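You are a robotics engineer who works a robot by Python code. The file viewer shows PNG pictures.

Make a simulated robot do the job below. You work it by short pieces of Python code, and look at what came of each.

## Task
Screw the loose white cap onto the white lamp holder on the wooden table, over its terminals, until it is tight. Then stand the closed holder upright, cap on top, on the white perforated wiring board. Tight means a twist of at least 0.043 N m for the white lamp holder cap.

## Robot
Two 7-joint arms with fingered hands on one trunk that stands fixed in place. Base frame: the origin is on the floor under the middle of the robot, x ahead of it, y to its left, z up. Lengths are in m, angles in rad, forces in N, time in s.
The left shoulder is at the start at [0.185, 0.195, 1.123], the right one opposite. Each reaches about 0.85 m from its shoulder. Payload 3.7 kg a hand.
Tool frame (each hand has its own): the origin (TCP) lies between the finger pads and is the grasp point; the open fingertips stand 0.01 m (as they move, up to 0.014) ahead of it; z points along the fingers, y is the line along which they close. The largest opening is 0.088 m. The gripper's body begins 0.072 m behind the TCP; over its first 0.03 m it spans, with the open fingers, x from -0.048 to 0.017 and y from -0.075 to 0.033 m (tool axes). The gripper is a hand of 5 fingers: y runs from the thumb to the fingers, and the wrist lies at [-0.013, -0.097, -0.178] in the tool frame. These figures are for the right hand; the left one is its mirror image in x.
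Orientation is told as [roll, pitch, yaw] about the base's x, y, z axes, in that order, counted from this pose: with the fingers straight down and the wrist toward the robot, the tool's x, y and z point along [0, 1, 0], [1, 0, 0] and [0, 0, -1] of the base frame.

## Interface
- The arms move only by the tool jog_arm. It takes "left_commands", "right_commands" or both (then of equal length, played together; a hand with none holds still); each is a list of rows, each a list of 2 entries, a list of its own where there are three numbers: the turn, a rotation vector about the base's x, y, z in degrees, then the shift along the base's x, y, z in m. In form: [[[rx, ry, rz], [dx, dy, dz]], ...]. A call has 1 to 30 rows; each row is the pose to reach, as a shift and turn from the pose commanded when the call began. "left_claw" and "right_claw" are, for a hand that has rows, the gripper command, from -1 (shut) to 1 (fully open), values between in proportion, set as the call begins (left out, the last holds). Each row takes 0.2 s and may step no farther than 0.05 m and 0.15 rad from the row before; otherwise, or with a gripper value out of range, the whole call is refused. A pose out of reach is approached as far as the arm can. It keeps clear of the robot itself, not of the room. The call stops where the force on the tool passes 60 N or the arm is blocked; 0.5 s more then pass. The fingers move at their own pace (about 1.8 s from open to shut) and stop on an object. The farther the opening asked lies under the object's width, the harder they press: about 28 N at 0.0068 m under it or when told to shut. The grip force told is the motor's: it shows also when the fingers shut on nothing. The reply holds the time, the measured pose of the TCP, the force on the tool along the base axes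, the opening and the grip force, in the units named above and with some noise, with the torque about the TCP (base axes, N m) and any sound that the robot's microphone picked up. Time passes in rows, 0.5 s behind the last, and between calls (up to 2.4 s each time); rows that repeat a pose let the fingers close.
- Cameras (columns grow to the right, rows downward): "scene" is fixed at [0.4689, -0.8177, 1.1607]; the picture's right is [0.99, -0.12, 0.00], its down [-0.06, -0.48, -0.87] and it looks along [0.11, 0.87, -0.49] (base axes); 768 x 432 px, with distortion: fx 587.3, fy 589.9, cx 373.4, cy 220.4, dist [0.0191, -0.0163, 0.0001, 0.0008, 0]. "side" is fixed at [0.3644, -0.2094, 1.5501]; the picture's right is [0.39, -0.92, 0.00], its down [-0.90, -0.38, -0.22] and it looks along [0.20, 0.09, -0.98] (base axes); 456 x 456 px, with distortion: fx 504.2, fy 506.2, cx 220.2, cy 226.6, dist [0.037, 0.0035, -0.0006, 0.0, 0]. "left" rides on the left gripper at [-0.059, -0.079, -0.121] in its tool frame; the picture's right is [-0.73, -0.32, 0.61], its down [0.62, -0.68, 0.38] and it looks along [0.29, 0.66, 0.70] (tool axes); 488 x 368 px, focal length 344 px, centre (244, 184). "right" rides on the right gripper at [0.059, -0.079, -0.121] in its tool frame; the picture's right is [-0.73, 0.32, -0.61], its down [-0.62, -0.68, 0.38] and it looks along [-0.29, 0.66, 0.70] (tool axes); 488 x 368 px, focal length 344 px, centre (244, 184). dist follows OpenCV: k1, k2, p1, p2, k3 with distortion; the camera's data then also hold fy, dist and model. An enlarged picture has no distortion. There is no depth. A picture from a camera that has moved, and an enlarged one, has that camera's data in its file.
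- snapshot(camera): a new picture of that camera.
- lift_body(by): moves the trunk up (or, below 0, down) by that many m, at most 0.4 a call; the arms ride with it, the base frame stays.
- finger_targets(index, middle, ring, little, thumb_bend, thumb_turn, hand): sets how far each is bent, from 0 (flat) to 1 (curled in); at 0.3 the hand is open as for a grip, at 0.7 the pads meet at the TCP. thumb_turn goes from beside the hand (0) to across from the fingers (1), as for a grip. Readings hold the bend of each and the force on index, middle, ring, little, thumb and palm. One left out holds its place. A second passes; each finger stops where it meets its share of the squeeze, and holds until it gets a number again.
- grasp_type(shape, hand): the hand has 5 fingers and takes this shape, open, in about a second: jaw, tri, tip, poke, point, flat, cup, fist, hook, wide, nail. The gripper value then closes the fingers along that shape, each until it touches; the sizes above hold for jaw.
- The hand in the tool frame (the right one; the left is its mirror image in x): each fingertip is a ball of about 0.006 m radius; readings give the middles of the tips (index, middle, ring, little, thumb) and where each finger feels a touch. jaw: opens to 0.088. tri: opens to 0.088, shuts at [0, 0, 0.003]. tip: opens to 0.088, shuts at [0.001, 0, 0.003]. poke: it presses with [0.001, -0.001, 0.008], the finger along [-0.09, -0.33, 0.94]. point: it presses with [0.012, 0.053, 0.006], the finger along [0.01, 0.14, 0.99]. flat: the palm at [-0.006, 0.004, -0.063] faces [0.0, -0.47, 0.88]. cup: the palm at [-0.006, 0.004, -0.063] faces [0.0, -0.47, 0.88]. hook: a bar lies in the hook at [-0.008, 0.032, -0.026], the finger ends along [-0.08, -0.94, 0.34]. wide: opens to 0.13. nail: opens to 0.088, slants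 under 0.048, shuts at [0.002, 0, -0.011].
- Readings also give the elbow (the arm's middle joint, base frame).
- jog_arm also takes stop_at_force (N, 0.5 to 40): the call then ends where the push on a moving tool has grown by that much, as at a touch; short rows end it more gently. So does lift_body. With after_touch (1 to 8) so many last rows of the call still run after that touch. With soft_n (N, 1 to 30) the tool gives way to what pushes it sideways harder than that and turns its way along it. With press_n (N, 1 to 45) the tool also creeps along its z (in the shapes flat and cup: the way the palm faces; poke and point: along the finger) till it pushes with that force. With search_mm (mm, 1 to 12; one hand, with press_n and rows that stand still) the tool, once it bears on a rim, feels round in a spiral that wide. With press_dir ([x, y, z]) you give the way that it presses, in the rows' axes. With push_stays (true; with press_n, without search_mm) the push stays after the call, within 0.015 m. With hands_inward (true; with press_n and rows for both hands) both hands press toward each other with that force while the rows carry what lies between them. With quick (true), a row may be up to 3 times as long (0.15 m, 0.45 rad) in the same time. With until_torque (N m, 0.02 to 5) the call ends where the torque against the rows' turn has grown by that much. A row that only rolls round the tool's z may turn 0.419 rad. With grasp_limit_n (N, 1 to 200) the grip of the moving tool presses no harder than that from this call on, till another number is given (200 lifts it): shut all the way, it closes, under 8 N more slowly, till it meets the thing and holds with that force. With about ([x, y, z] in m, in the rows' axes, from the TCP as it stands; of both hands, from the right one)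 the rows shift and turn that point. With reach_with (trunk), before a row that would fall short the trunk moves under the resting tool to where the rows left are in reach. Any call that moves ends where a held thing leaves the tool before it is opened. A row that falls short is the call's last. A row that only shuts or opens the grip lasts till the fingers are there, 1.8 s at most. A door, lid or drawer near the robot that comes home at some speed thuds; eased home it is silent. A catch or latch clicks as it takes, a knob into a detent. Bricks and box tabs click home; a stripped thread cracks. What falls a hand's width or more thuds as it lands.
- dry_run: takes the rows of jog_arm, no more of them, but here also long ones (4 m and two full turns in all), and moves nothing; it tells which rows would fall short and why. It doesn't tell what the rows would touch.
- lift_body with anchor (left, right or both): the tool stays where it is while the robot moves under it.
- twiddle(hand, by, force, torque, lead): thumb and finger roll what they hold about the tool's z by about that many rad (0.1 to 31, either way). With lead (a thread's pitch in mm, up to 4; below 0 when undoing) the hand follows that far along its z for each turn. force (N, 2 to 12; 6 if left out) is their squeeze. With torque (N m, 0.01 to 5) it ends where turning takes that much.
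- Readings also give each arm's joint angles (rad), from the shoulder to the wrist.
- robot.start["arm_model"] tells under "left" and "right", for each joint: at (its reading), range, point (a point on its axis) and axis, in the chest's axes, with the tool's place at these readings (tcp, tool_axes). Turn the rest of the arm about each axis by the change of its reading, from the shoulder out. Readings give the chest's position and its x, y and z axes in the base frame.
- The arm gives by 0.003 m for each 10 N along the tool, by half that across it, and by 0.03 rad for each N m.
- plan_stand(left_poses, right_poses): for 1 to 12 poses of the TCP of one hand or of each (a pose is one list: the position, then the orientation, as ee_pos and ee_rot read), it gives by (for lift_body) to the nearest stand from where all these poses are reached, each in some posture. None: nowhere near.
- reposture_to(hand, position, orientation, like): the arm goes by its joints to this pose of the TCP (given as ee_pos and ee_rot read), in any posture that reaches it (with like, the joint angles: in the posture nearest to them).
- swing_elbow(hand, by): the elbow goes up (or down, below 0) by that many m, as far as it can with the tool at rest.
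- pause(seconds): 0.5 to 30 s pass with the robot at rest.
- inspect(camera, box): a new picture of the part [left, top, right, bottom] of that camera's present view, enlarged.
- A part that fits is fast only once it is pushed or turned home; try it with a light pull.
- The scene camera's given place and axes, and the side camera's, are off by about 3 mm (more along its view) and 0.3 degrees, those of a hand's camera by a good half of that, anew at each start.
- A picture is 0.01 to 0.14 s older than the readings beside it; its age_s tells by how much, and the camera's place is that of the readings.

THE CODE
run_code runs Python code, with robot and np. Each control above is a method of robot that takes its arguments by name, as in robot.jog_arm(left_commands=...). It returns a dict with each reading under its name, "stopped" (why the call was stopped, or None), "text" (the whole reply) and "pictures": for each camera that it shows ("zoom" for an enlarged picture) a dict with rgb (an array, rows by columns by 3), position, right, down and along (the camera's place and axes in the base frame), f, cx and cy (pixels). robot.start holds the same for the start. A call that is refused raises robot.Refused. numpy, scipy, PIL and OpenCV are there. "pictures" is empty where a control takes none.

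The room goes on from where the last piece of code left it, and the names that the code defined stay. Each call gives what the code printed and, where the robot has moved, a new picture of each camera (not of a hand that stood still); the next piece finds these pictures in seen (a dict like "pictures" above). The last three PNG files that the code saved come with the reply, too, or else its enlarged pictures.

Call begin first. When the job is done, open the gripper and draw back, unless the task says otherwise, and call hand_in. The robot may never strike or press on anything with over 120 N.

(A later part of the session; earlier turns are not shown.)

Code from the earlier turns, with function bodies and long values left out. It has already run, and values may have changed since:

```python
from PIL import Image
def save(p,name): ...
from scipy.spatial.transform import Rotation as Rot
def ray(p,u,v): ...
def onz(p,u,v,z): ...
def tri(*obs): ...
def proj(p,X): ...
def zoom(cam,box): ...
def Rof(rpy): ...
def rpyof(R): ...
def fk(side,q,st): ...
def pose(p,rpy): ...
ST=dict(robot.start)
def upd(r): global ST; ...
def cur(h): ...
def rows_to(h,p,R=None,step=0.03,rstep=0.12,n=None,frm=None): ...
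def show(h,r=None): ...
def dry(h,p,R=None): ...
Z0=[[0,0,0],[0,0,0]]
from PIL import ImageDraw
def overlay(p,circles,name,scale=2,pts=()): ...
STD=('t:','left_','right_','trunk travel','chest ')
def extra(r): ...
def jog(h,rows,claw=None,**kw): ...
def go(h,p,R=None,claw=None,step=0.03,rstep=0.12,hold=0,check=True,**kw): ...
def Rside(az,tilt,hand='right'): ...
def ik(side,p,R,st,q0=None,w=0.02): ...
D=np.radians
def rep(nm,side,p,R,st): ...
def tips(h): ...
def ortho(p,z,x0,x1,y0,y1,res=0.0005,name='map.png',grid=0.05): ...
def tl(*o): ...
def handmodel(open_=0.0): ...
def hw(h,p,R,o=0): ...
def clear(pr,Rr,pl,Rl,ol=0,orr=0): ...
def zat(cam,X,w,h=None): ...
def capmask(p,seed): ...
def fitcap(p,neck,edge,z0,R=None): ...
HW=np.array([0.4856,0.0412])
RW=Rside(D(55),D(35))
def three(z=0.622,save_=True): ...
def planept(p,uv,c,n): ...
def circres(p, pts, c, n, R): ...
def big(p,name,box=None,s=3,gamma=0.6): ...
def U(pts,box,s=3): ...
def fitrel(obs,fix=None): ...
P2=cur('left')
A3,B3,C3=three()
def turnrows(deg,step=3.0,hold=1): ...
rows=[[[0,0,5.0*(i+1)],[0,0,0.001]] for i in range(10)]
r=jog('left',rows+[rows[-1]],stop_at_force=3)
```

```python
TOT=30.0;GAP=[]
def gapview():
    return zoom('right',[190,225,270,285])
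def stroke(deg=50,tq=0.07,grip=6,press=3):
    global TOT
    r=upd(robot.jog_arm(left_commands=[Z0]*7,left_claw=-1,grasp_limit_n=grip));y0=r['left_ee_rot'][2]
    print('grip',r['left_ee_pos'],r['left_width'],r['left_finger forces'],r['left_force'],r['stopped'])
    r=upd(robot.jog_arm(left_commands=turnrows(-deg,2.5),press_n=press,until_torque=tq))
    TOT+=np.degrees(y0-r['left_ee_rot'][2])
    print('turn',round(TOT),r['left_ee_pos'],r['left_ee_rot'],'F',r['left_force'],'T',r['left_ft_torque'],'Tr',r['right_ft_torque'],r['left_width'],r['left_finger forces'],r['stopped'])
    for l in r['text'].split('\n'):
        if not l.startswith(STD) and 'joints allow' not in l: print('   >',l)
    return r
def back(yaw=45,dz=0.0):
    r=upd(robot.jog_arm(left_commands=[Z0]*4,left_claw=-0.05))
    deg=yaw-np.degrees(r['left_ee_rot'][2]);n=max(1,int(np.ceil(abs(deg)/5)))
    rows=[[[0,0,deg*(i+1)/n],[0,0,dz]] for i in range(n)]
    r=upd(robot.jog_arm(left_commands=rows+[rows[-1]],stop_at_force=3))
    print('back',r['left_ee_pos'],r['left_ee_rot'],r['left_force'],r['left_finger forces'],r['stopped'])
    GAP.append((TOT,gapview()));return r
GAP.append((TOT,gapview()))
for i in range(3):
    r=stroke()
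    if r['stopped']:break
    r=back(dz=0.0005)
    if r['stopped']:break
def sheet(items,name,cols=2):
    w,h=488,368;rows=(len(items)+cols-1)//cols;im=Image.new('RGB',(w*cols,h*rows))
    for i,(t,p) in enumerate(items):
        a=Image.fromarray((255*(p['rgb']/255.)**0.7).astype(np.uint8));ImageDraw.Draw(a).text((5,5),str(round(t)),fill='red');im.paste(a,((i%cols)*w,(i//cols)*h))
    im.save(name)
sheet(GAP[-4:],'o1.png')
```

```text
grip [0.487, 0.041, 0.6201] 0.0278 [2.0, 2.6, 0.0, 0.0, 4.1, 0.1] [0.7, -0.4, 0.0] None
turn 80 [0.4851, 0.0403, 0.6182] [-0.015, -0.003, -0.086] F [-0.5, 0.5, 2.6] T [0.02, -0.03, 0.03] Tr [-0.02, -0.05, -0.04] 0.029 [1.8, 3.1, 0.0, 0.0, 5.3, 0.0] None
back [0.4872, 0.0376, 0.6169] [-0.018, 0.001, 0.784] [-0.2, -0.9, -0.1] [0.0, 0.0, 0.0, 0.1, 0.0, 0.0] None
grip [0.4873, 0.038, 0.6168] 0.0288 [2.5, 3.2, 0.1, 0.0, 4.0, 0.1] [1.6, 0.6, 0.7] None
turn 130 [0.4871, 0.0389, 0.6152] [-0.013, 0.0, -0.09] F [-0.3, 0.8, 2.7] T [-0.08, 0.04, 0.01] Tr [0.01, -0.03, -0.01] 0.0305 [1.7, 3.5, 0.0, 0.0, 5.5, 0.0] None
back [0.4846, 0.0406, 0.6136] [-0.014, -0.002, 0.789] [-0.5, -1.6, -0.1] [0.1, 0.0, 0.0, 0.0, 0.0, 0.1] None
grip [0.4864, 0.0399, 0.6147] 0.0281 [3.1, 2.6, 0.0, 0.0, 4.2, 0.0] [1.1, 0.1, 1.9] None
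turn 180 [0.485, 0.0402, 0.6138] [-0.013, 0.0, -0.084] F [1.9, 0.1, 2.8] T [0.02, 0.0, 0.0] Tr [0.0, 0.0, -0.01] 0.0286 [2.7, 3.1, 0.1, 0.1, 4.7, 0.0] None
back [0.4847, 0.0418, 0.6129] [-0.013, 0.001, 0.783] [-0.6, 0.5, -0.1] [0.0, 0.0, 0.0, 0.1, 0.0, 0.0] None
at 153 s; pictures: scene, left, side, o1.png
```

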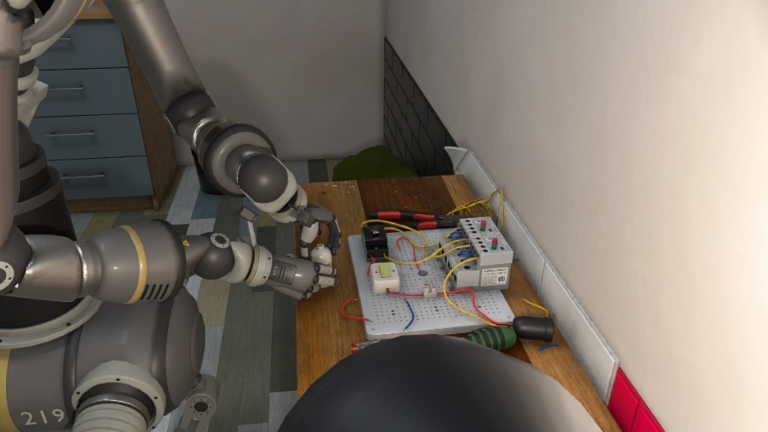

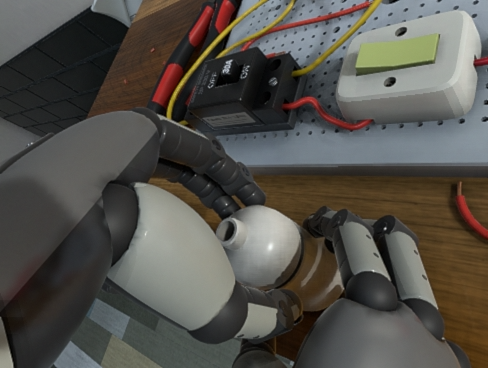

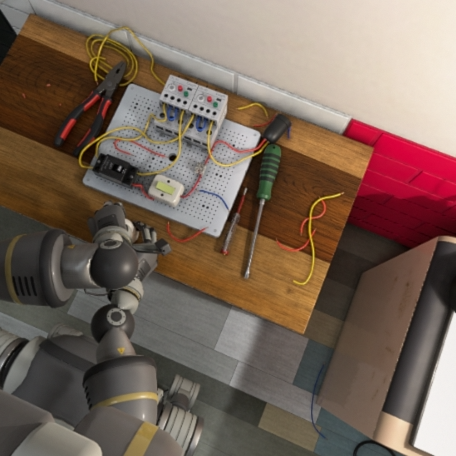

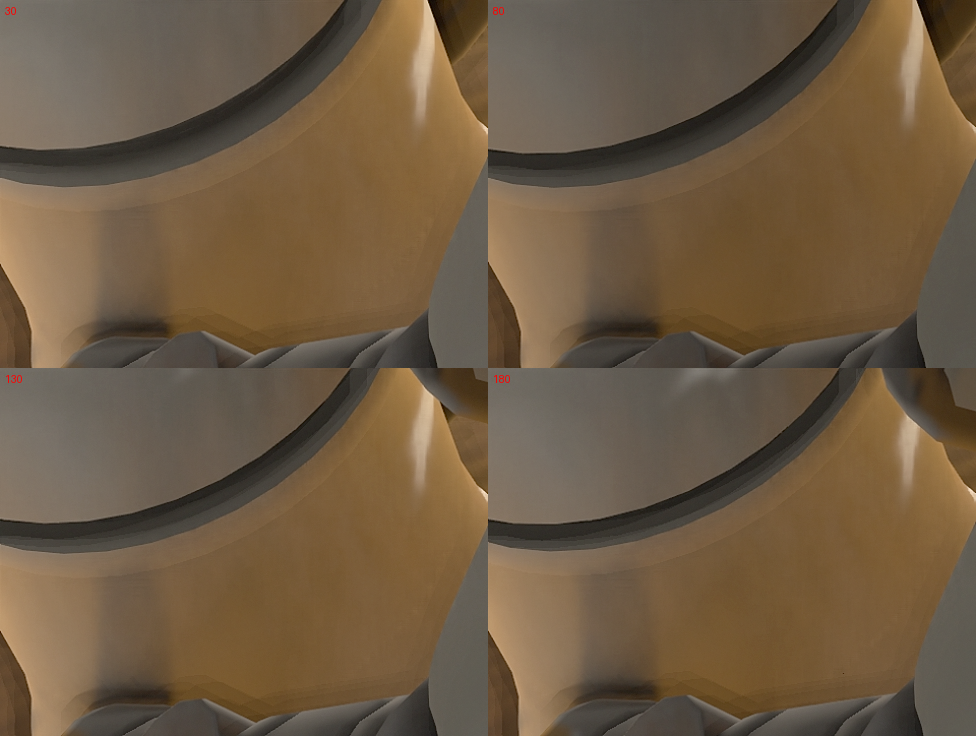

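```python
def zt_(): return 0.6195-TOT/360*0.002
XY=np.array([0.4862,0.0401])
def back(yaw=45):
    r=upd(robot.jog_arm(left_commands=[Z0]*4,left_claw=-0.03))
    p,R=cur('left');tgt=np.r_[XY,zt_()];d=tgt-p;d[:2]*=0.5;d[2]*=0.8
    Rt=Rof([0,0,D(yaw)]);rv=Rot.from_matrix(Rt@R.T).as_rotvec();n=max(2,int(np.ceil(np.degrees(np.linalg.norm(rv))/5)))
    rows=[[(np.degrees(rv)*(i+1)/n).tolist(),(d*min(1,(i+1)/2)).tolist()] for i in range(n)]
    r=upd(robot.jog_arm(left_commands=rows+[rows[-1]],stop_at_force=3))
    print('back',r['left_ee_pos'],r['left_ee_rot'],r['left_force'],r['left_finger forces'],r['stopped'])
    GAP.append((TOT,gapview()));return r
def stroke(deg=50,tq=0.06,grip=8,step=2.5):
    global TOT
    r=upd(robot.jog_arm(left_commands=[Z0]*8,left_claw=-1,grasp_limit_n=grip));y0=r['left_ee_rot'][2]
    print('grip',r['left_ee_pos'],r['left_width'],r['left_finger forces'],r['left_force'],r['stopped'])
    n=int(np.ceil(deg/step));rows=[[[0,0,-deg*(i+1)/n],[0,0,-0.002*deg/360*(i+1)/n]] for i in range(n)]
    r=upd(robot.jog_arm(left_commands=rows+[rows[-1]],until_torque=tq))
    TOT+=np.degrees(y0-r['left_ee_rot'][2])
    print('turn',round(TOT),r['left_ee_pos'],r['left_ee_rot'],'F',r['left_force'],'T',r['left_ft_torque'],'Tr',r['right_ft_torque'],r['left_width'],r['left_finger forces'],r['stopped'])
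    for l in r['text'].split('\n'):
        if not l.startswith(STD) and 'joints allow' not in l: print('   >',l)
    return r
r=back()
for i in range(3):
    r=stroke()
    if r['stopped']:break
    r=back()
    if r['stopped']:break
sheet(GAP[-4:],'o1.png')
A4=zat('scene',[HW[0],HW[1],0.622],64,54);save(A4,'o2.png')
```

```text
back [0.4856, 0.0396, 0.6193] [-0.008, -0.006, 0.788] [0.4, 0.5, -0.4] [0.0, 0.0, 0.0, 0.0, 0.0, 0.1] None
grip [0.4856, 0.0399, 0.6192] 0.0277 [4.3, 3.9, 0.0, 0.0, 6.3, 0.1] [-0.1, 1.4, 0.4] None
turn 230 [0.4873, 0.04, 0.6179] [-0.004, -0.006, -0.081] F [-1.6, 1.6, 0.9] T [0.01, 0.02, 0.0] Tr [-0.03, 0.02, -0.01] 0.0284 [3.5, 2.8, 0.1, 0.0, 7.0, 0.1] None
back [0.4839, 0.0398, 0.6176] [0.002, 0.008, 0.785] [-0.5, -0.6, 0.6] [0.0, 0.0, 0.0, 0.1, 0.0, 0.1] None
grip [0.4837, 0.0401, 0.6182] 0.0286 [4.4, 3.9, 0.0, 0.0, 6.3, 0.1] [2.2, 0.7, -0.6] None
turn 279 [0.4842, 0.0403, 0.6178] [0.004, 0.006, -0.086] F [0.1, 0.2, -0.1] T [-0.01, -0.03, 0.03] Tr [-0.01, 0.0, -0.05] 0.0276 [3.3, 3.6, 0.0, 0.0, 6.8, 0.0] None
back [0.4874, 0.0407, 0.6183] [-0.004, 0.0, 0.78] [0.6, -0.1, 0.9] [0.1, 0.1, 0.0, 0.0, 0.0, 0.1] None
grip [0.4876, 0.0407, 0.6186] 0.0268 [3.4, 4.2, 0.1, 0.1, 6.5, 0.0] [1.8, 0.5, 0.7] None
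turn 329 [0.4851, 0.0405, 0.6189] [-0.002, -0.003, -0.087] F [-0.1, -0.9, 0.1] T [0.01, 0.0, -0.01] Tr [-0.01, -0.02, 0.01] 0.0275 [3.3, 3.9, 0.1, 0.1, 7.0, 0.0] None
back [0.4865, 0.0398, 0.6174] [0.0, 0.002, 0.783] [0.9, 0.4, -0.6] [0.1, 0.1, 0.1, 0.1, 0.0, 0.0] None
at 190 s; pictures: scene, side, o1.png, o2.png
```

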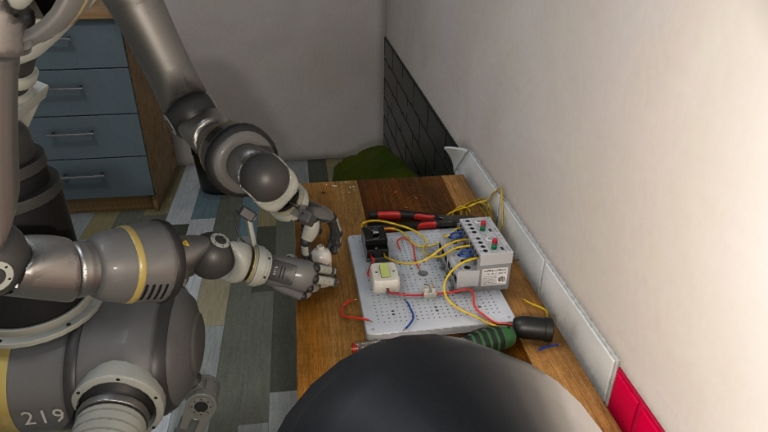

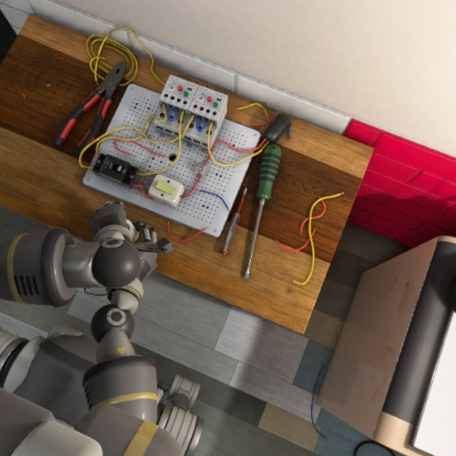

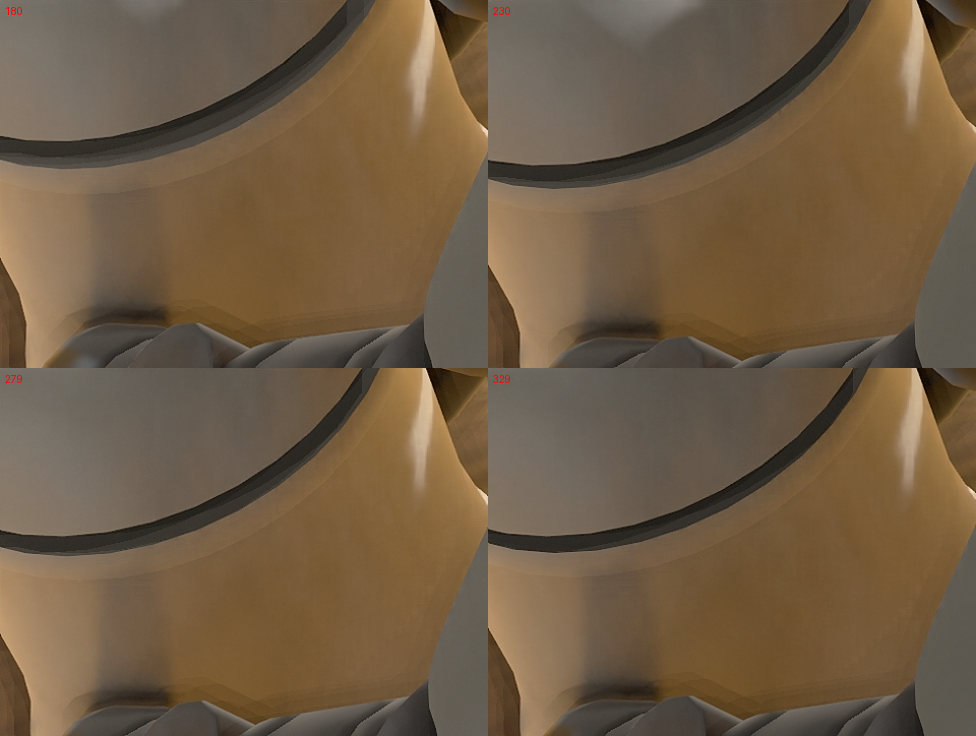

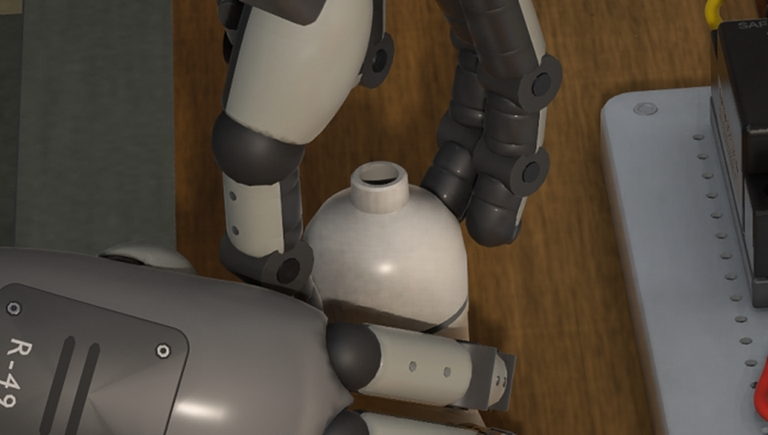

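```python
for i in range(3):
    r=stroke(step=2.0)
    if r['stopped']:break
    r=back()
    if r['stopped']:break
GAP.append((TOT,gapview()))
sheet(GAP[-4:],'o1.png')
```

```text
grip [0.4868, 0.0398, 0.6175] 0.0288 [4.7, 3.7, 0.1, 0.1, 6.1, 0.0] [0.9, 0.9, 0.0] None
turn 379 [0.4863, 0.0402, 0.6171] [0.005, 0.002, -0.087] F [-1.2, -0.1, 1.8] T [-0.01, 0.0, 0.01] Tr [0.01, -0.03, 0.03] 0.0269 [2.8, 2.5, 0.0, 0.0, 4.8, 0.0] None
back [0.4878, 0.0402, 0.6193] [0.002, -0.004, 0.787] [0.1, 0.3, -0.3] [0.0, 0.0, 0.0, 0.0, 0.0, 0.0] None
grip [0.4881, 0.0402, 0.6193] 0.0271 [4.2, 3.3, 0.0, 0.0, 6.3, 0.0] [0.8, 0.8, 0.5] None
turn 429 [0.4873, 0.0397, 0.6192] [0.0, 0.003, -0.092] F [-0.7, 0.3, -0.1] T [-0.03, 0.04, 0.02] Tr [0.01, 0.01, -0.01] 0.0264 [3.6, 3.0, 0.0, 0.1, 7.1, 0.0] None
back [0.4869, 0.0399, 0.6162] [0.0, -0.005, 0.789] [0.3, 0.3, -0.1] [0.0, 0.1, 0.0, 0.0, 0.0, 0.0] None
grip [0.4875, 0.0398, 0.6165] 0.0278 [3.3, 3.6, 0.1, 0.0, 6.6, 0.0] [0.4, 0.5, -0.2] None
turn 479 [0.4864, 0.0401, 0.6159] [-0.002, -0.001, -0.085] F [-2.6, -1.2, 0.1] T [0.02, 0.03, -0.04] Tr [-0.01, 0.02, -0.01] 0.0273 [3.0, 2.6, 0.1, 0.0, 7.8, 0.1] None
back [0.4869, 0.0394, 0.6158] [0.0, -0.001, 0.788] [-0.9, 0.4, 0.3] [0.0, 0.0, 0.0, 0.1, 0.0, 0.0] None
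at 228 s; pictures: scene, side, o1.png
```

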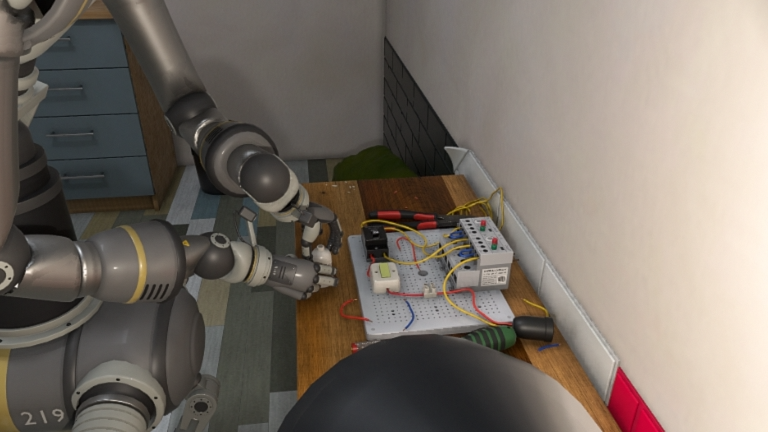

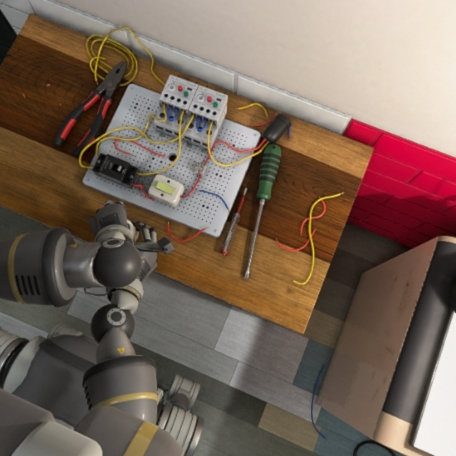

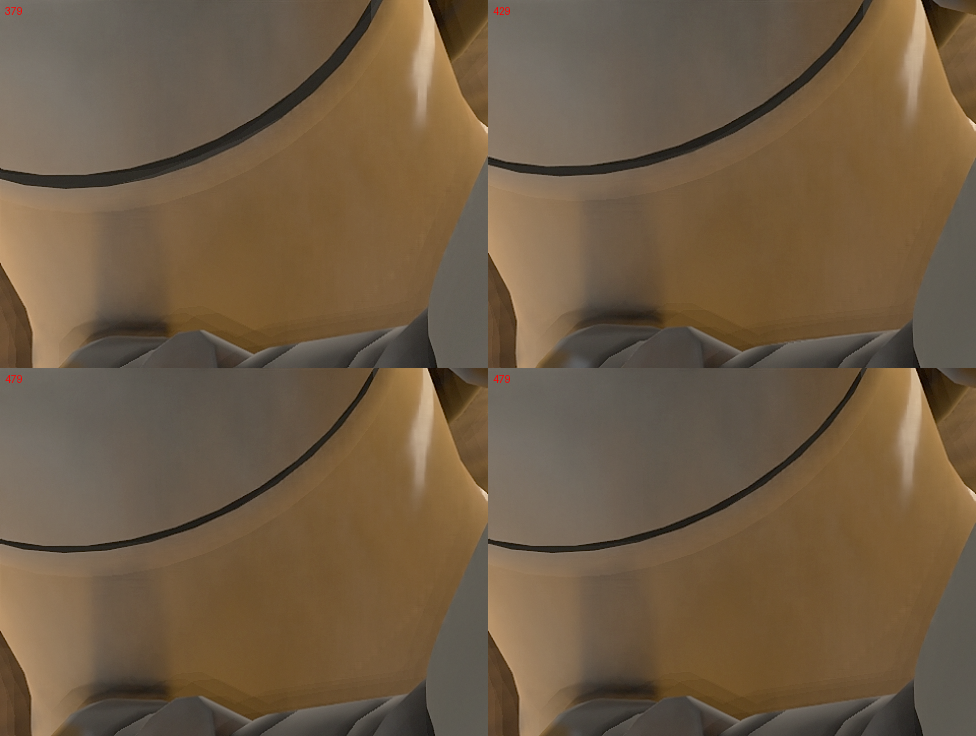

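```python
def tqavg(n=12):
    L=[];Rr=[];F=[]
    for i in range(n):
        r=upd(robot.pause(seconds=0.5));L.append(r['left_ft_torque']);Rr.append(r['right_ft_torque']);F.append(r['left_force'])
    L=np.array(L);Rr=np.array(Rr)
    print('Tz left %.3f +- %.3f  right %.3f +- %.3f'%(L[:,2].mean(),L[:,2].std()/n**.5,Rr[:,2].mean(),Rr[:,2].std()/n**.5),'Lxy',L.mean(0)[:2],'F',np.mean(F,0),'series',L[:,2])
    return L[:,2].mean(),Rr[:,2].mean()
T0=tqavg(16)
r=stroke(step=1.75)
t=tqavg(12)
GAP.append((TOT,gapview()))
```

```text
Tz left -0.006 +- 0.006  right -0.003 +- 0.006 Lxy [ 0.0013 -0.0031] F [ 0.1875 -0.075   0.025 ] series [ 0.01  0.01 -0.01  0.01  0.05 -0.02 -0.01  0.   -0.04 -0.01 -0.01  0.01  0.   -0.03 -0.05  0.  ]
grip [0.4874, 0.0395, 0.6159] 0.0279 [3.7, 3.0, 0.0, 0.0, 5.1, 0.0] [1.3, 0.3, 0.1] None
turn 529 [0.4872, 0.0395, 0.6161] [0.002, -0.003, -0.084] F [-2.1, 0.1, -0.2] T [-0.01, 0.02, 0.04] Tr [-0.02, -0.01, -0.03] 0.027 [2.6, 3.5, 0.0, 0.0, 7.0, 0.0] None
Tz left 0.042 +- 0.004  right -0.030 +- 0.005 Lxy [-0.0075  0.0033] F [-1.7333 -0.6417  0.0167] series [0.06 0.04 0.05 0.02 0.04 0.05 0.04 0.07 0.04 0.03 0.03 0.03]
at 251 s; pictures: scene, left, side, 334_zoom.png
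```

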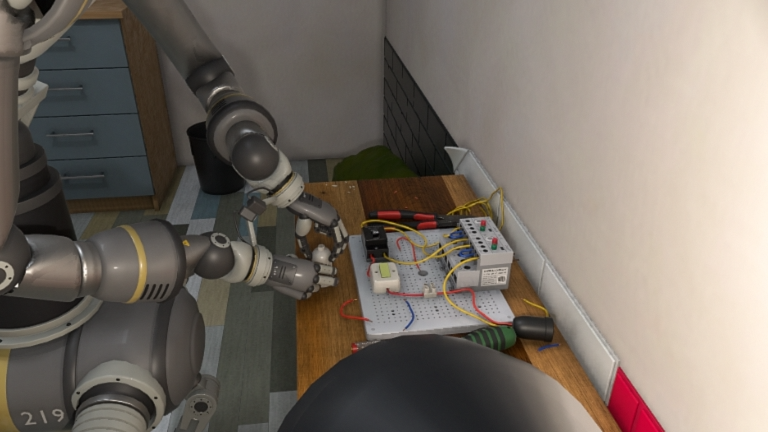

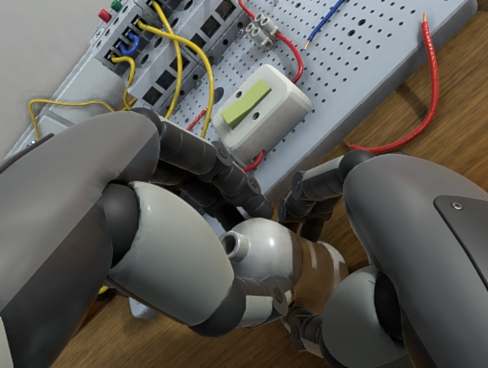

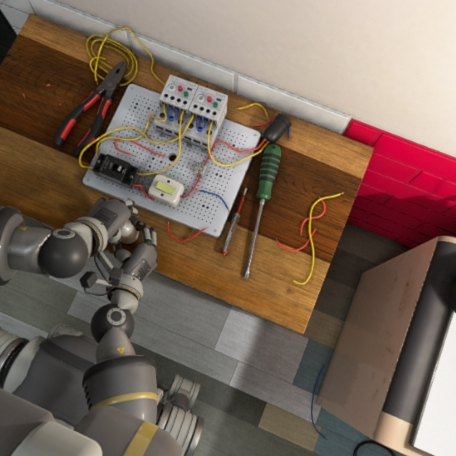

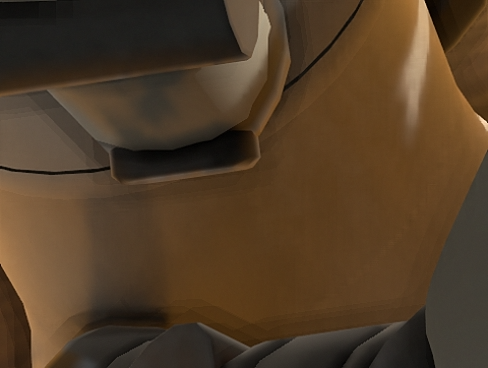

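```python
def zt_(): return 0.6178
r=back(40)
r=upd(robot.jog_arm(left_commands=[Z0]*9,left_claw=-1,grasp_limit_n=9));show('left',r)
t=tqavg(10)
def nudge(deg,tq=0.08):
    global TOT
    y0=ST['left_ee_rot'][2]
    r=upd(robot.jog_arm(left_commands=turnrows(-deg,1.0),until_torque=tq))
    TOT+=np.degrees(y0-r['left_ee_rot'][2])
    print('TOT',round(TOT,1),r['left_ee_pos'],r['left_ee_rot'],r['left_finger forces'],r['left_fingertips'][0],r['left_fingertips'][4],r['stopped'])
    for l in r['text'].split('\n'):
        if not l.startswith(STD) and 'joints allow' not in l: print('   >',l)
    return tqavg(12)
for i in range(4):
    t=nudge(6)
    if t[0]>0.065:break
```

```text
back [0.4862, 0.0412, 0.6175] [0.002, 0.004, 0.697] [0.5, 0.1, -0.5] [0.1, 0.1, 0.0, 0.1, 0.1, 0.0] None
left pos [0.4862, 0.0415, 0.6176] rot [0.004, 0.004, 0.697] F [0.8, 1.6, -0.3] T [-0.02, -0.01, 0.04] w 0.0268 gf 6.9 ff [3.8, 3.8, 0.0, 0.1, 6.3, 0.1] elbow [0.2673, 0.2647, 0.8027] stopped None
Tz left 0.030 +- 0.005  right -0.017 +- 0.006 Lxy [ 0.013 -0.009] F [0.61 1.07 0.09] series [0.   0.06 0.03 0.04 0.02 0.02 0.02 0.03 0.03 0.05]
TOT 534.6 [0.4861, 0.0412, 0.6176] [-0.002, 0.001, 0.593] [4.8, 5.1, 0.1, 0.0, 8.0, 0.0] [-0.008, 0.0191, 0.0045] [0.0003, -0.0199, 0.0022] None
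Tz left 0.033 +- 0.008  right -0.026 +- 0.007 Lxy [ 0.0217 -0.025 ] F [0.775  1.7833 1.7583] series [ 0.07  0.06  0.03  0.05  0.02  0.05  0.08  0.01 -0.02  0.01  0.03  0.01]
TOT 540.4 [0.4873, 0.0405, 0.6168] [0.003, 0.005, 0.491] [5.0, 5.1, 0.0, 0.0, 8.9, 0.1] [-0.0057, 0.0177, 0.0044] [-0.0004, -0.021, 0.0027] None
Tz left 0.073 +- 0.003  right -0.064 +- 0.005 Lxy [-0.0092 -0.0025] F [-0.4333  0.7583 -0.0167] series [0.06 0.07 0.08 0.08 0.07 0.09 0.06 0.07 0.06 0.07 0.08 0.08]
at 280 s; pictures: scene, left, side, 338_zoom.png
```

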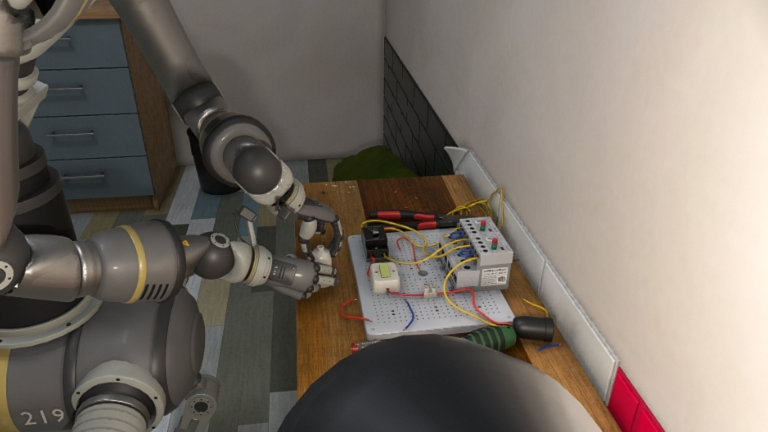

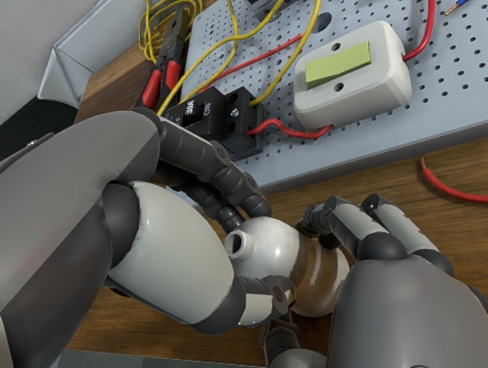

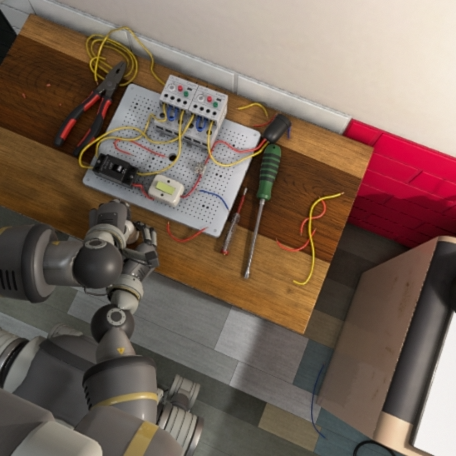

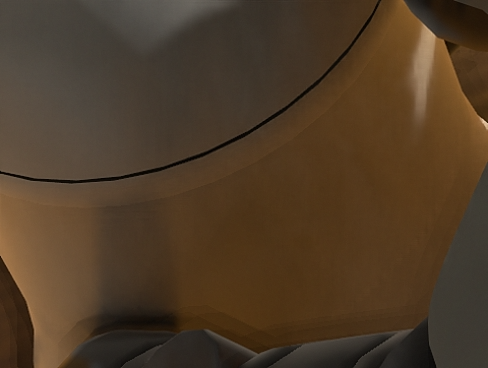

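```python
t=tqavg(20)
p,R=cur('left');print([None if x is None else (p+R@np.array(x)).round(4) for x in ST['left_touch']])
p,R=cur('right');print([None if x is None else (p+R@np.array(x)).round(4) for x in ST['right_touch']])
A5,B5,C5=three(0.612)
```

```text
Tz left 0.058 +- 0.006  right -0.047 +- 0.004 Lxy [-0.003  -0.0005] F [-0.15   0.595 -0.105] series [0.11 0.07 0.05 0.05 0.08 0.07 0.11 0.07 0.06 0.08 0.08 0.04 0.03 0.05 0.04 0.07 0.   0.03 0.03 0.04]
[array([0.5036, 0.0423, 0.6128]), array([0.4983, 0.0547, 0.6127]), None, None, array([0.4716, 0.033 , 0.6133])]
[array([0.5022, 0.0352, 0.5857]), array([0.499 , 0.0283, 0.5716]), None, None, array([0.4708, 0.0528, 0.5792])]
at 290 s; pictures: scene, side, 398_zoom.png, 400_zoom.png, 402_zoom.png
```

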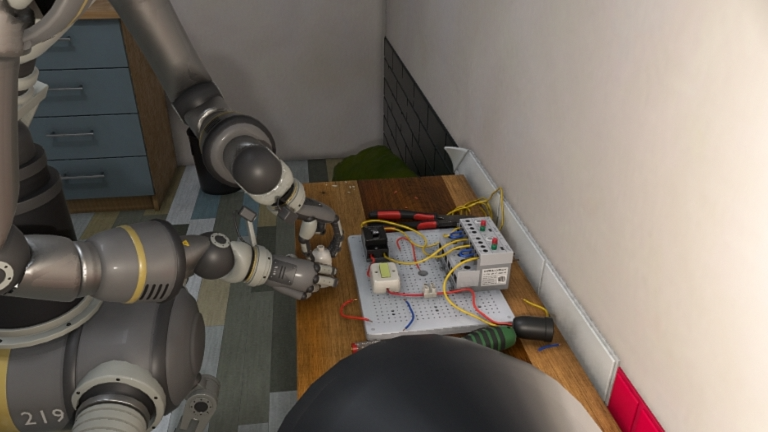

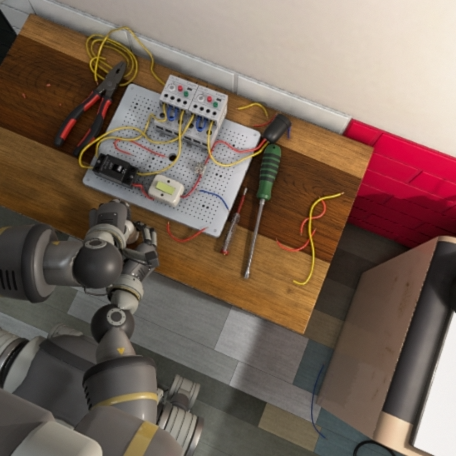

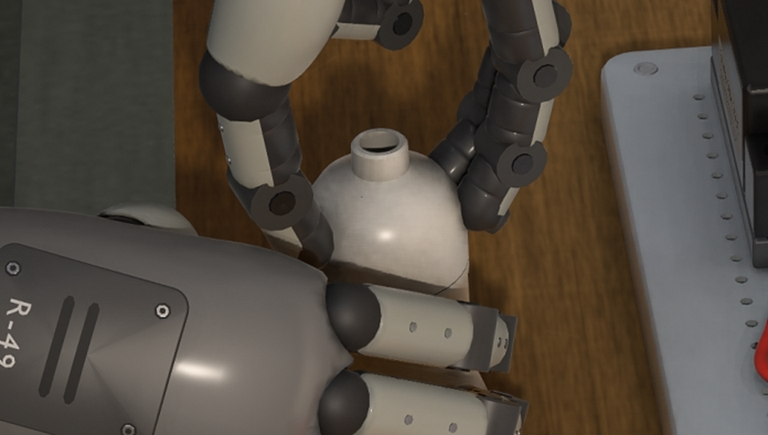

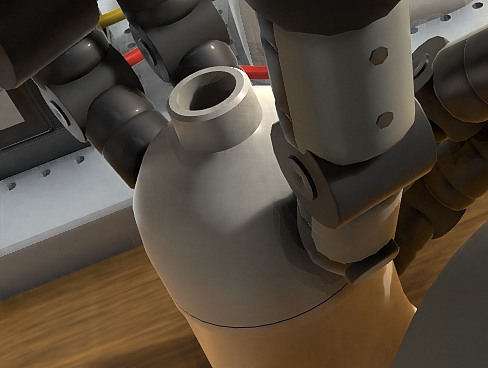

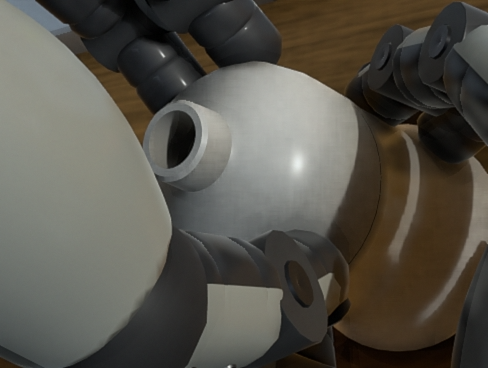

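```python
G0=gapview()
def nudge(deg,tq=0.06,n=8):
    global TOT
    y0=ST['left_ee_rot'][2]
    r=upd(robot.jog_arm(left_commands=turnrows(-deg,0.75),until_torque=tq))
    TOT+=np.degrees(y0-r['left_ee_rot'][2])
    print('TOT',round(TOT,1),r['left_ee_pos'],r['left_ee_rot'],r['left_finger forces'],r['left_fingertips'][0],r['left_fingertips'][4],r['left_ft_torque'],r['right_ft_torque'],r['stopped'])
    for l in r['text'].split('\n'):
        if not l.startswith(STD) and 'joints allow' not in l: print('   >',l)
    return tqavg(n)
t=tqavg(8)
for i in range(3):
    t=nudge(4)
    if t[0]>0.075:break
sheet([(540,G0),(TOT,gapview())],'o1.png')
```

```text
Tz left 0.065 +- 0.009  right -0.068 +- 0.005 Lxy [ 0.005  -0.0112] F [ 0.45    0.5875 -0.3625] series [0.03 0.07 0.05 0.07 0.04 0.06 0.09 0.11]
TOT 544.7 [0.4868, 0.0393, 0.618] [0.004, 0.005, 0.417] [4.8, 4.7, 0.1, 0.1, 7.8, 0.0] [-0.0069, 0.0182, 0.0026] [-0.0002, -0.0211, 0.0026] [0.0, -0.02, 0.08] [-0.03, -0.03, -0.06] None
Tz left 0.062 +- 0.007  right -0.064 +- 0.008 Lxy [-0.0163  0.0075] F [ 0.4875  0.1125 -0.1375] series [0.05 0.05 0.04 0.04 0.07 0.08 0.1  0.07]
TOT 548.6 [0.4862, 0.0396, 0.6176] [0.009, 0.006, 0.35] [4.1, 5.3, 0.1, 0.0, 8.8, 0.1] [-0.0076, 0.0185, 0.0033] [0.0011, -0.0204, 0.0032] [0.06, 0.03, 0.05] [-0.01, -0.01, -0.07] None
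Tz left 0.059 +- 0.005  right -0.071 +- 0.006 Lxy [ 0.0163 -0.0013] F [-0.2     1.1875  0.5   ] series [0.07 0.08 0.05 0.07 0.06 0.04 0.06 0.04]
TOT 552.4 [0.4868, 0.0396, 0.6177] [0.002, 0.006, 0.283] [3.9, 4.8, 0.0, 0.0, 8.7, 0.0] [-0.0072, 0.0201, 0.0031] [-0.0013, -0.0204, 0.0024] [0.01, -0.02, 0.12] [-0.02, 0.03, -0.03] None
Tz left 0.109 +- 0.009  right -0.104 +- 0.005 Lxy [ 0.0025 -0.005 ] F [0.525  0.225  0.0375] series [0.12 0.08 0.06 0.1  0.14 0.12 0.13 0.12]
at 312 s; pictures: scene, left, side, o1.png
```

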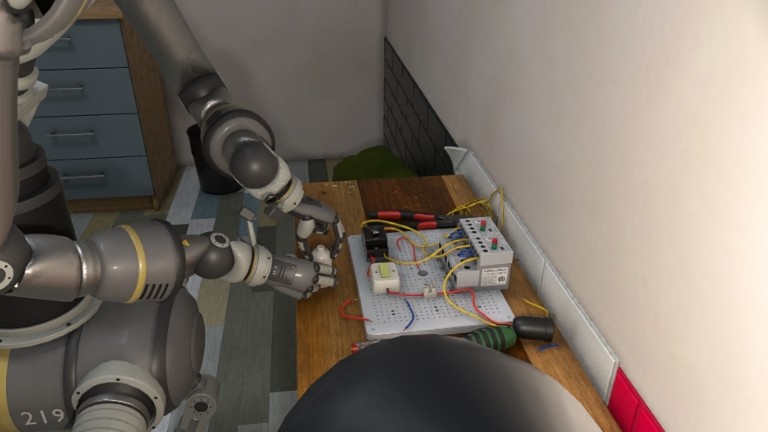

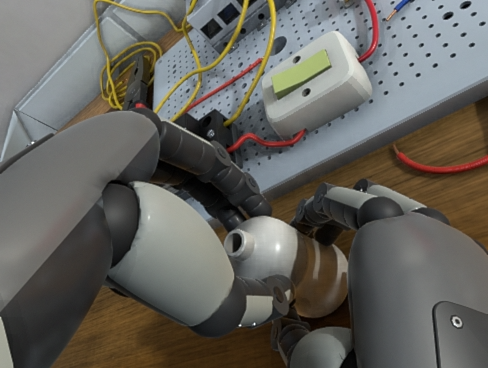

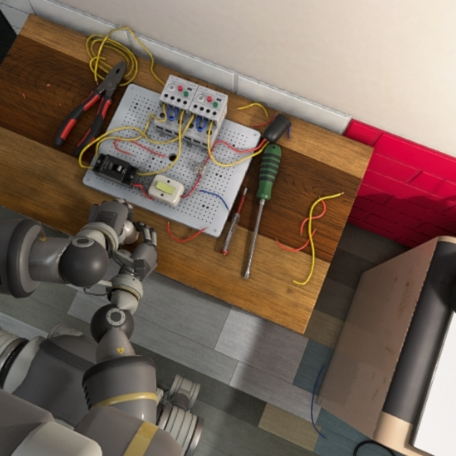

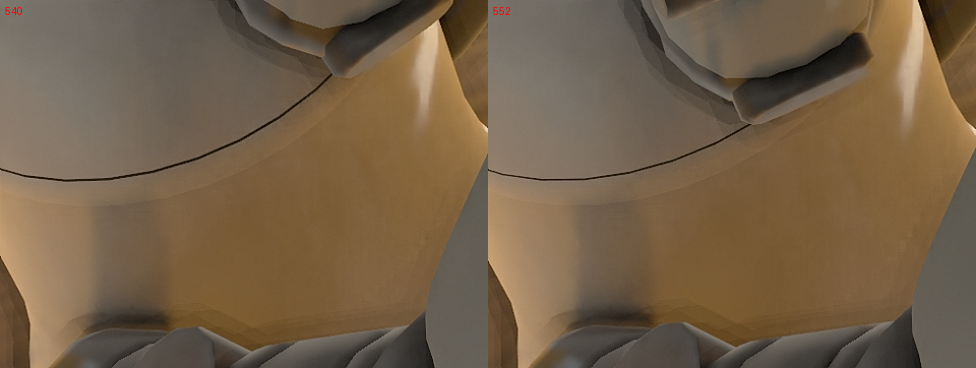

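```python
r=jog('left',[Z0]*4,claw=-0.03)
r=jog('left',[[[0,0,0],[0,0,0.005*(i+1)]] for i in range(4)],stop_at_force=3)
r=jog('left',[[[0,0,0],[0,0,0.015*(i+1)]] for i in range(5)],claw=0.2)
r=go('left',[0.56,0.0,0.75],Rof([0,0,0]),step=0.025,hold=3);show('right',r)
Bl=robot.snapshot(camera='left')['pictures']['left']
Blz=zat('left',[0.63,-0.08,0.576],260)
ortho(Blz,0.575,0.53,0.77,-0.18,0.02,res=0.00025,name='map.png',grid=0.02)
Bs=zat('scene',[0.64,-0.07,0.576],170);save(Bs,'o1.png')
Gz=zoom('right',[130,140,300,310]);save(Gz,'o2.png')
```

```text
left pos [0.4868, 0.0397, 0.6178] rot [0.002, 0.006, 0.279] F [-0.7, 0.0, 0.7] T [-0.01, 0.0, 0.0] w 0.0426 gf 0.1 ff [0.0, 0.0, 0.0, 0.0, 0.0, 0.1] elbow [0.2852, 0.3123, 0.8276] stopped None
   > left joints allow a turn about the tool's z of: [1.92, -1.571]
left pos [0.4866, 0.039, 0.6367] rot [0.002, 0.005, 0.276] F [-0.3, 0.1, -0.1] T [-0.01, 0.01, 0.0] w 0.0426 gf 0.1 ff [0.0, 0.0, 0.0, 0.0, 0.0, 0.0] elbow [0.2846, 0.3159, 0.8288] stopped None
   > left joints allow a turn about the tool's z of: [1.745, -1.571]
left pos [0.4864, 0.0388, 0.7129] rot [0.002, 0.005, 0.276] F [-0.5, -0.9, -0.3] T [0.0, -0.02, -0.01] w 0.0514 gf 0.0 ff [0.0, 0.0, 0.1, 0.0, 0.0, 0.0] elbow [0.2994, 0.3126, 0.8337] stopped None
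   > left joints allow a turn about the tool's z of: [5.236, -1.222]
left pos [0.5593, 0.0002, 0.7501] rot [-0.003, 0.002, 0.001] F [-0.6, 0.6, -0.5] T [0.03, 0.0, -0.01] w 0.0514 gf 0.1 ff [0.0, 0.0, 0.0, 0.0, 0.0, 0.0] elbow [0.3633, 0.2993, 0.8603] stopped None
   > left joints allow a turn about the tool's z of: [4.363, -0.524]
right pos [0.4848, 0.0384, 0.5812] rot [0.959, 0.002, -0.612] F [-0.4, 0.4, 2.2] T [-0.04, -0.05, -0.02] w 0.0288 gf 11.8 ff [4.8, 6.9, 0.0, 0.0, 11.7, 0.1] elbow [0.0955, -0.2067, 0.8011] stopped None
at 318 s; pictures: scene, left, side, map.png, o1.png, o2.png
```

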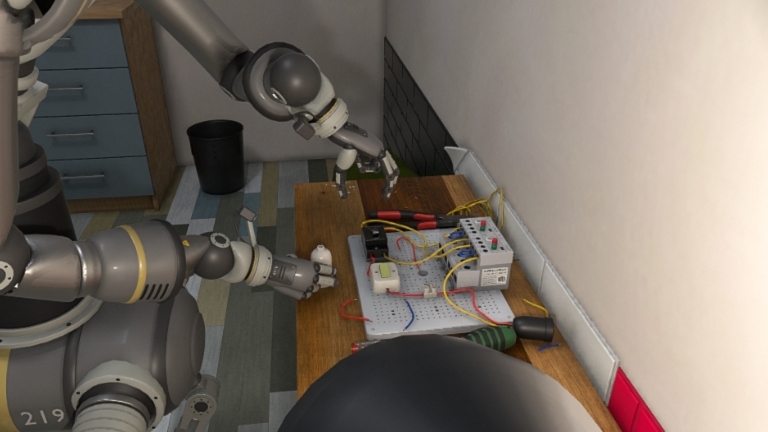

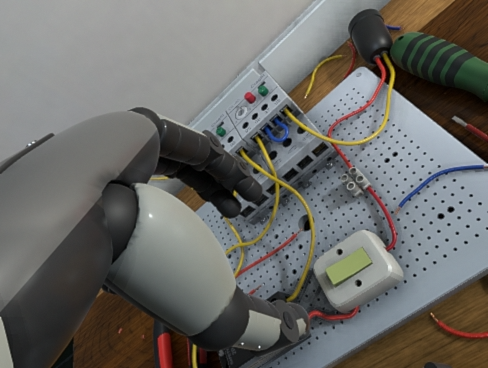

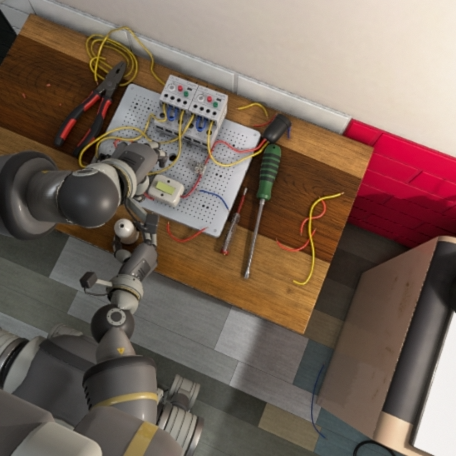

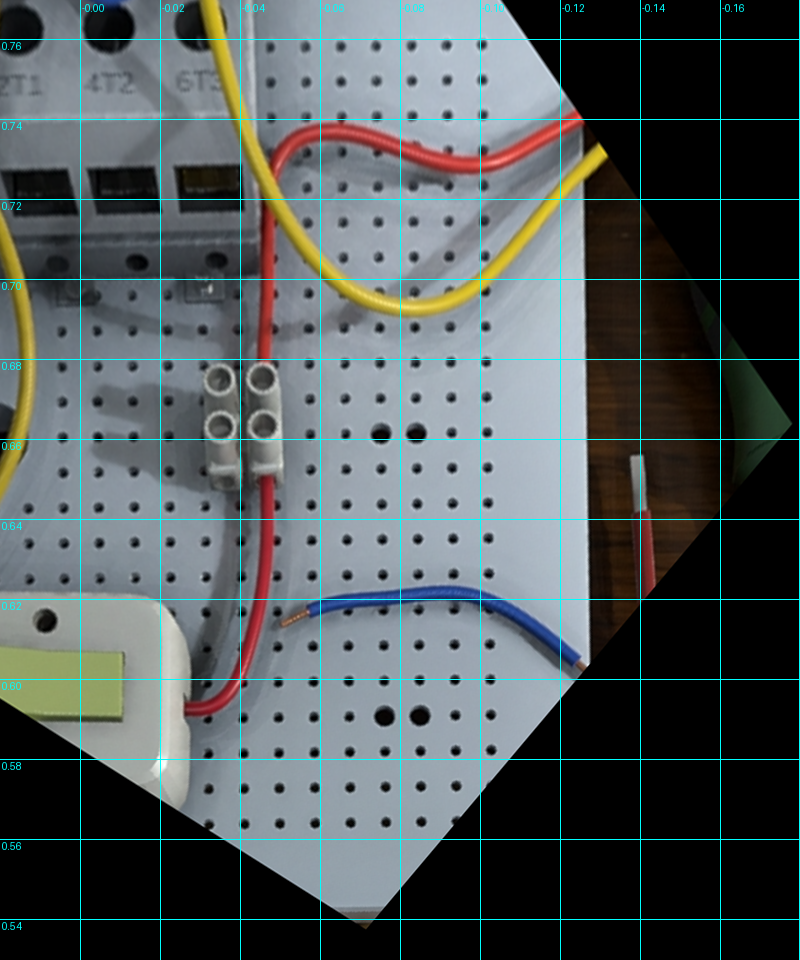

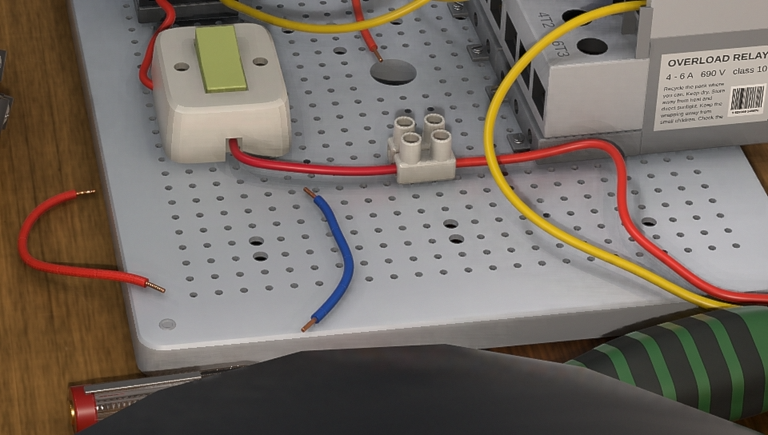

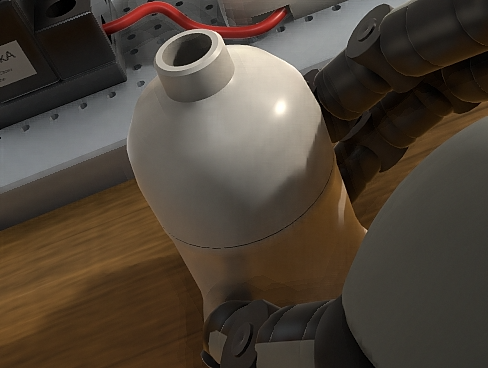

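```python
r=go('left',[0.53,0.17,0.75],Rof([0,0,0]),step=0.03)
r=jog('right',[Z0]*4,claw=-0.02)
r=jog('right',[Z0]*4,claw=0.45)
p,R=cur('right')
r=go('right',p-0.065*RW[:,2]+[0,0,0.012],RW,step=0.012,hold=1)
r=go('right',[0.47,-0.13,0.69],RW,step=0.025)
r=go('right',[0.54,-0.38,0.75],Rside(D(25),D(35)),step=0.03)
Hs=zat('scene',[0.486,0.04,0.6],100);Ht=zat('side',[0.486,0.04,0.6],76)
```

```text
left pos [0.5307, 0.17, 0.7494] rot [0.005, -0.003, 0.003] F [0.2, -0.1, 0.0] T [0.02, 0.01, 0.01] w 0.0514 gf 0.1 ff [0.1, 0.0, 0.0, 0.0, 0.0, 0.1] elbow [0.2797, 0.4499, 0.9305] stopped None
   > left joints allow a turn about the tool's z of: [4.363, -0.698]
right pos [0.485, 0.0385, 0.5808] rot [0.959, 0.002, -0.612] F [-0.5, -0.3, 0.7] T [0.0, -0.03, 0.03] w 0.0433 gf 0.1 ff [0.1, 0.1, 0.1, 0.0, 0.0, 0.1] elbow [0.0955, -0.2067, 0.8011] stopped None
   > right joints allow a turn about the tool's z of: [1.396, -5.236]
right pos [0.4849, 0.0384, 0.5807] rot [0.959, 0.002, -0.612] F [0.6, 0.4, -0.4] T [0.01, 0.01, 0.01] w 0.0643 gf 0.0 ff [0.1, 0.0, 0.1, 0.0, 0.0, 0.0] elbow [0.0955, -0.2067, 0.8011] stopped None
   > right joints allow a turn about the tool's z of: [1.396, -5.236]
right pos [0.4542, -0.0029, 0.6284] rot [0.955, 0.005, -0.614] F [-0.1, -0.2, 1.3] T [0.02, -0.01, -0.05] w 0.0643 gf 0.0 ff [0.0, 0.0, 0.0, 0.0, 0.0, 0.0] elbow [0.0644, -0.2634, 0.8194] stopped None
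   > right joints allow a turn about the tool's z of: [1.745, -5.061]
right pos [0.4698, -0.1315, 0.6912] rot [0.962, -0.005, -0.613] F [-0.4, -1.1, 0.4] T [-0.02, 0.01, 0.02] w 0.0643 gf 0.0 ff [0.0, 0.1, 0.0, 0.0, 0.1, 0.0] elbow [0.0698, -0.3861, 0.8709] stopped None
   > right joints allow a turn about the tool's z of: [2.443, -0.349]
right pos [0.5414, -0.3834, 0.7494] rot [0.961, 0.001, -1.13] F [0.1, -0.6, 0.0] T [0.0, 0.02, -0.01] w 0.0643 gf 0.0 ff [0.1, 0.0, 0.1, 0.0, 0.0, 0.0] elbow [0.0863, -0.456, 0.937] stopped None
   > right joints allow a turn about the tool's z of: [2.269, -0.524]
at 328 s; pictures: scene, right, left, side, 465_zoom.png, 467_zoom.png
```

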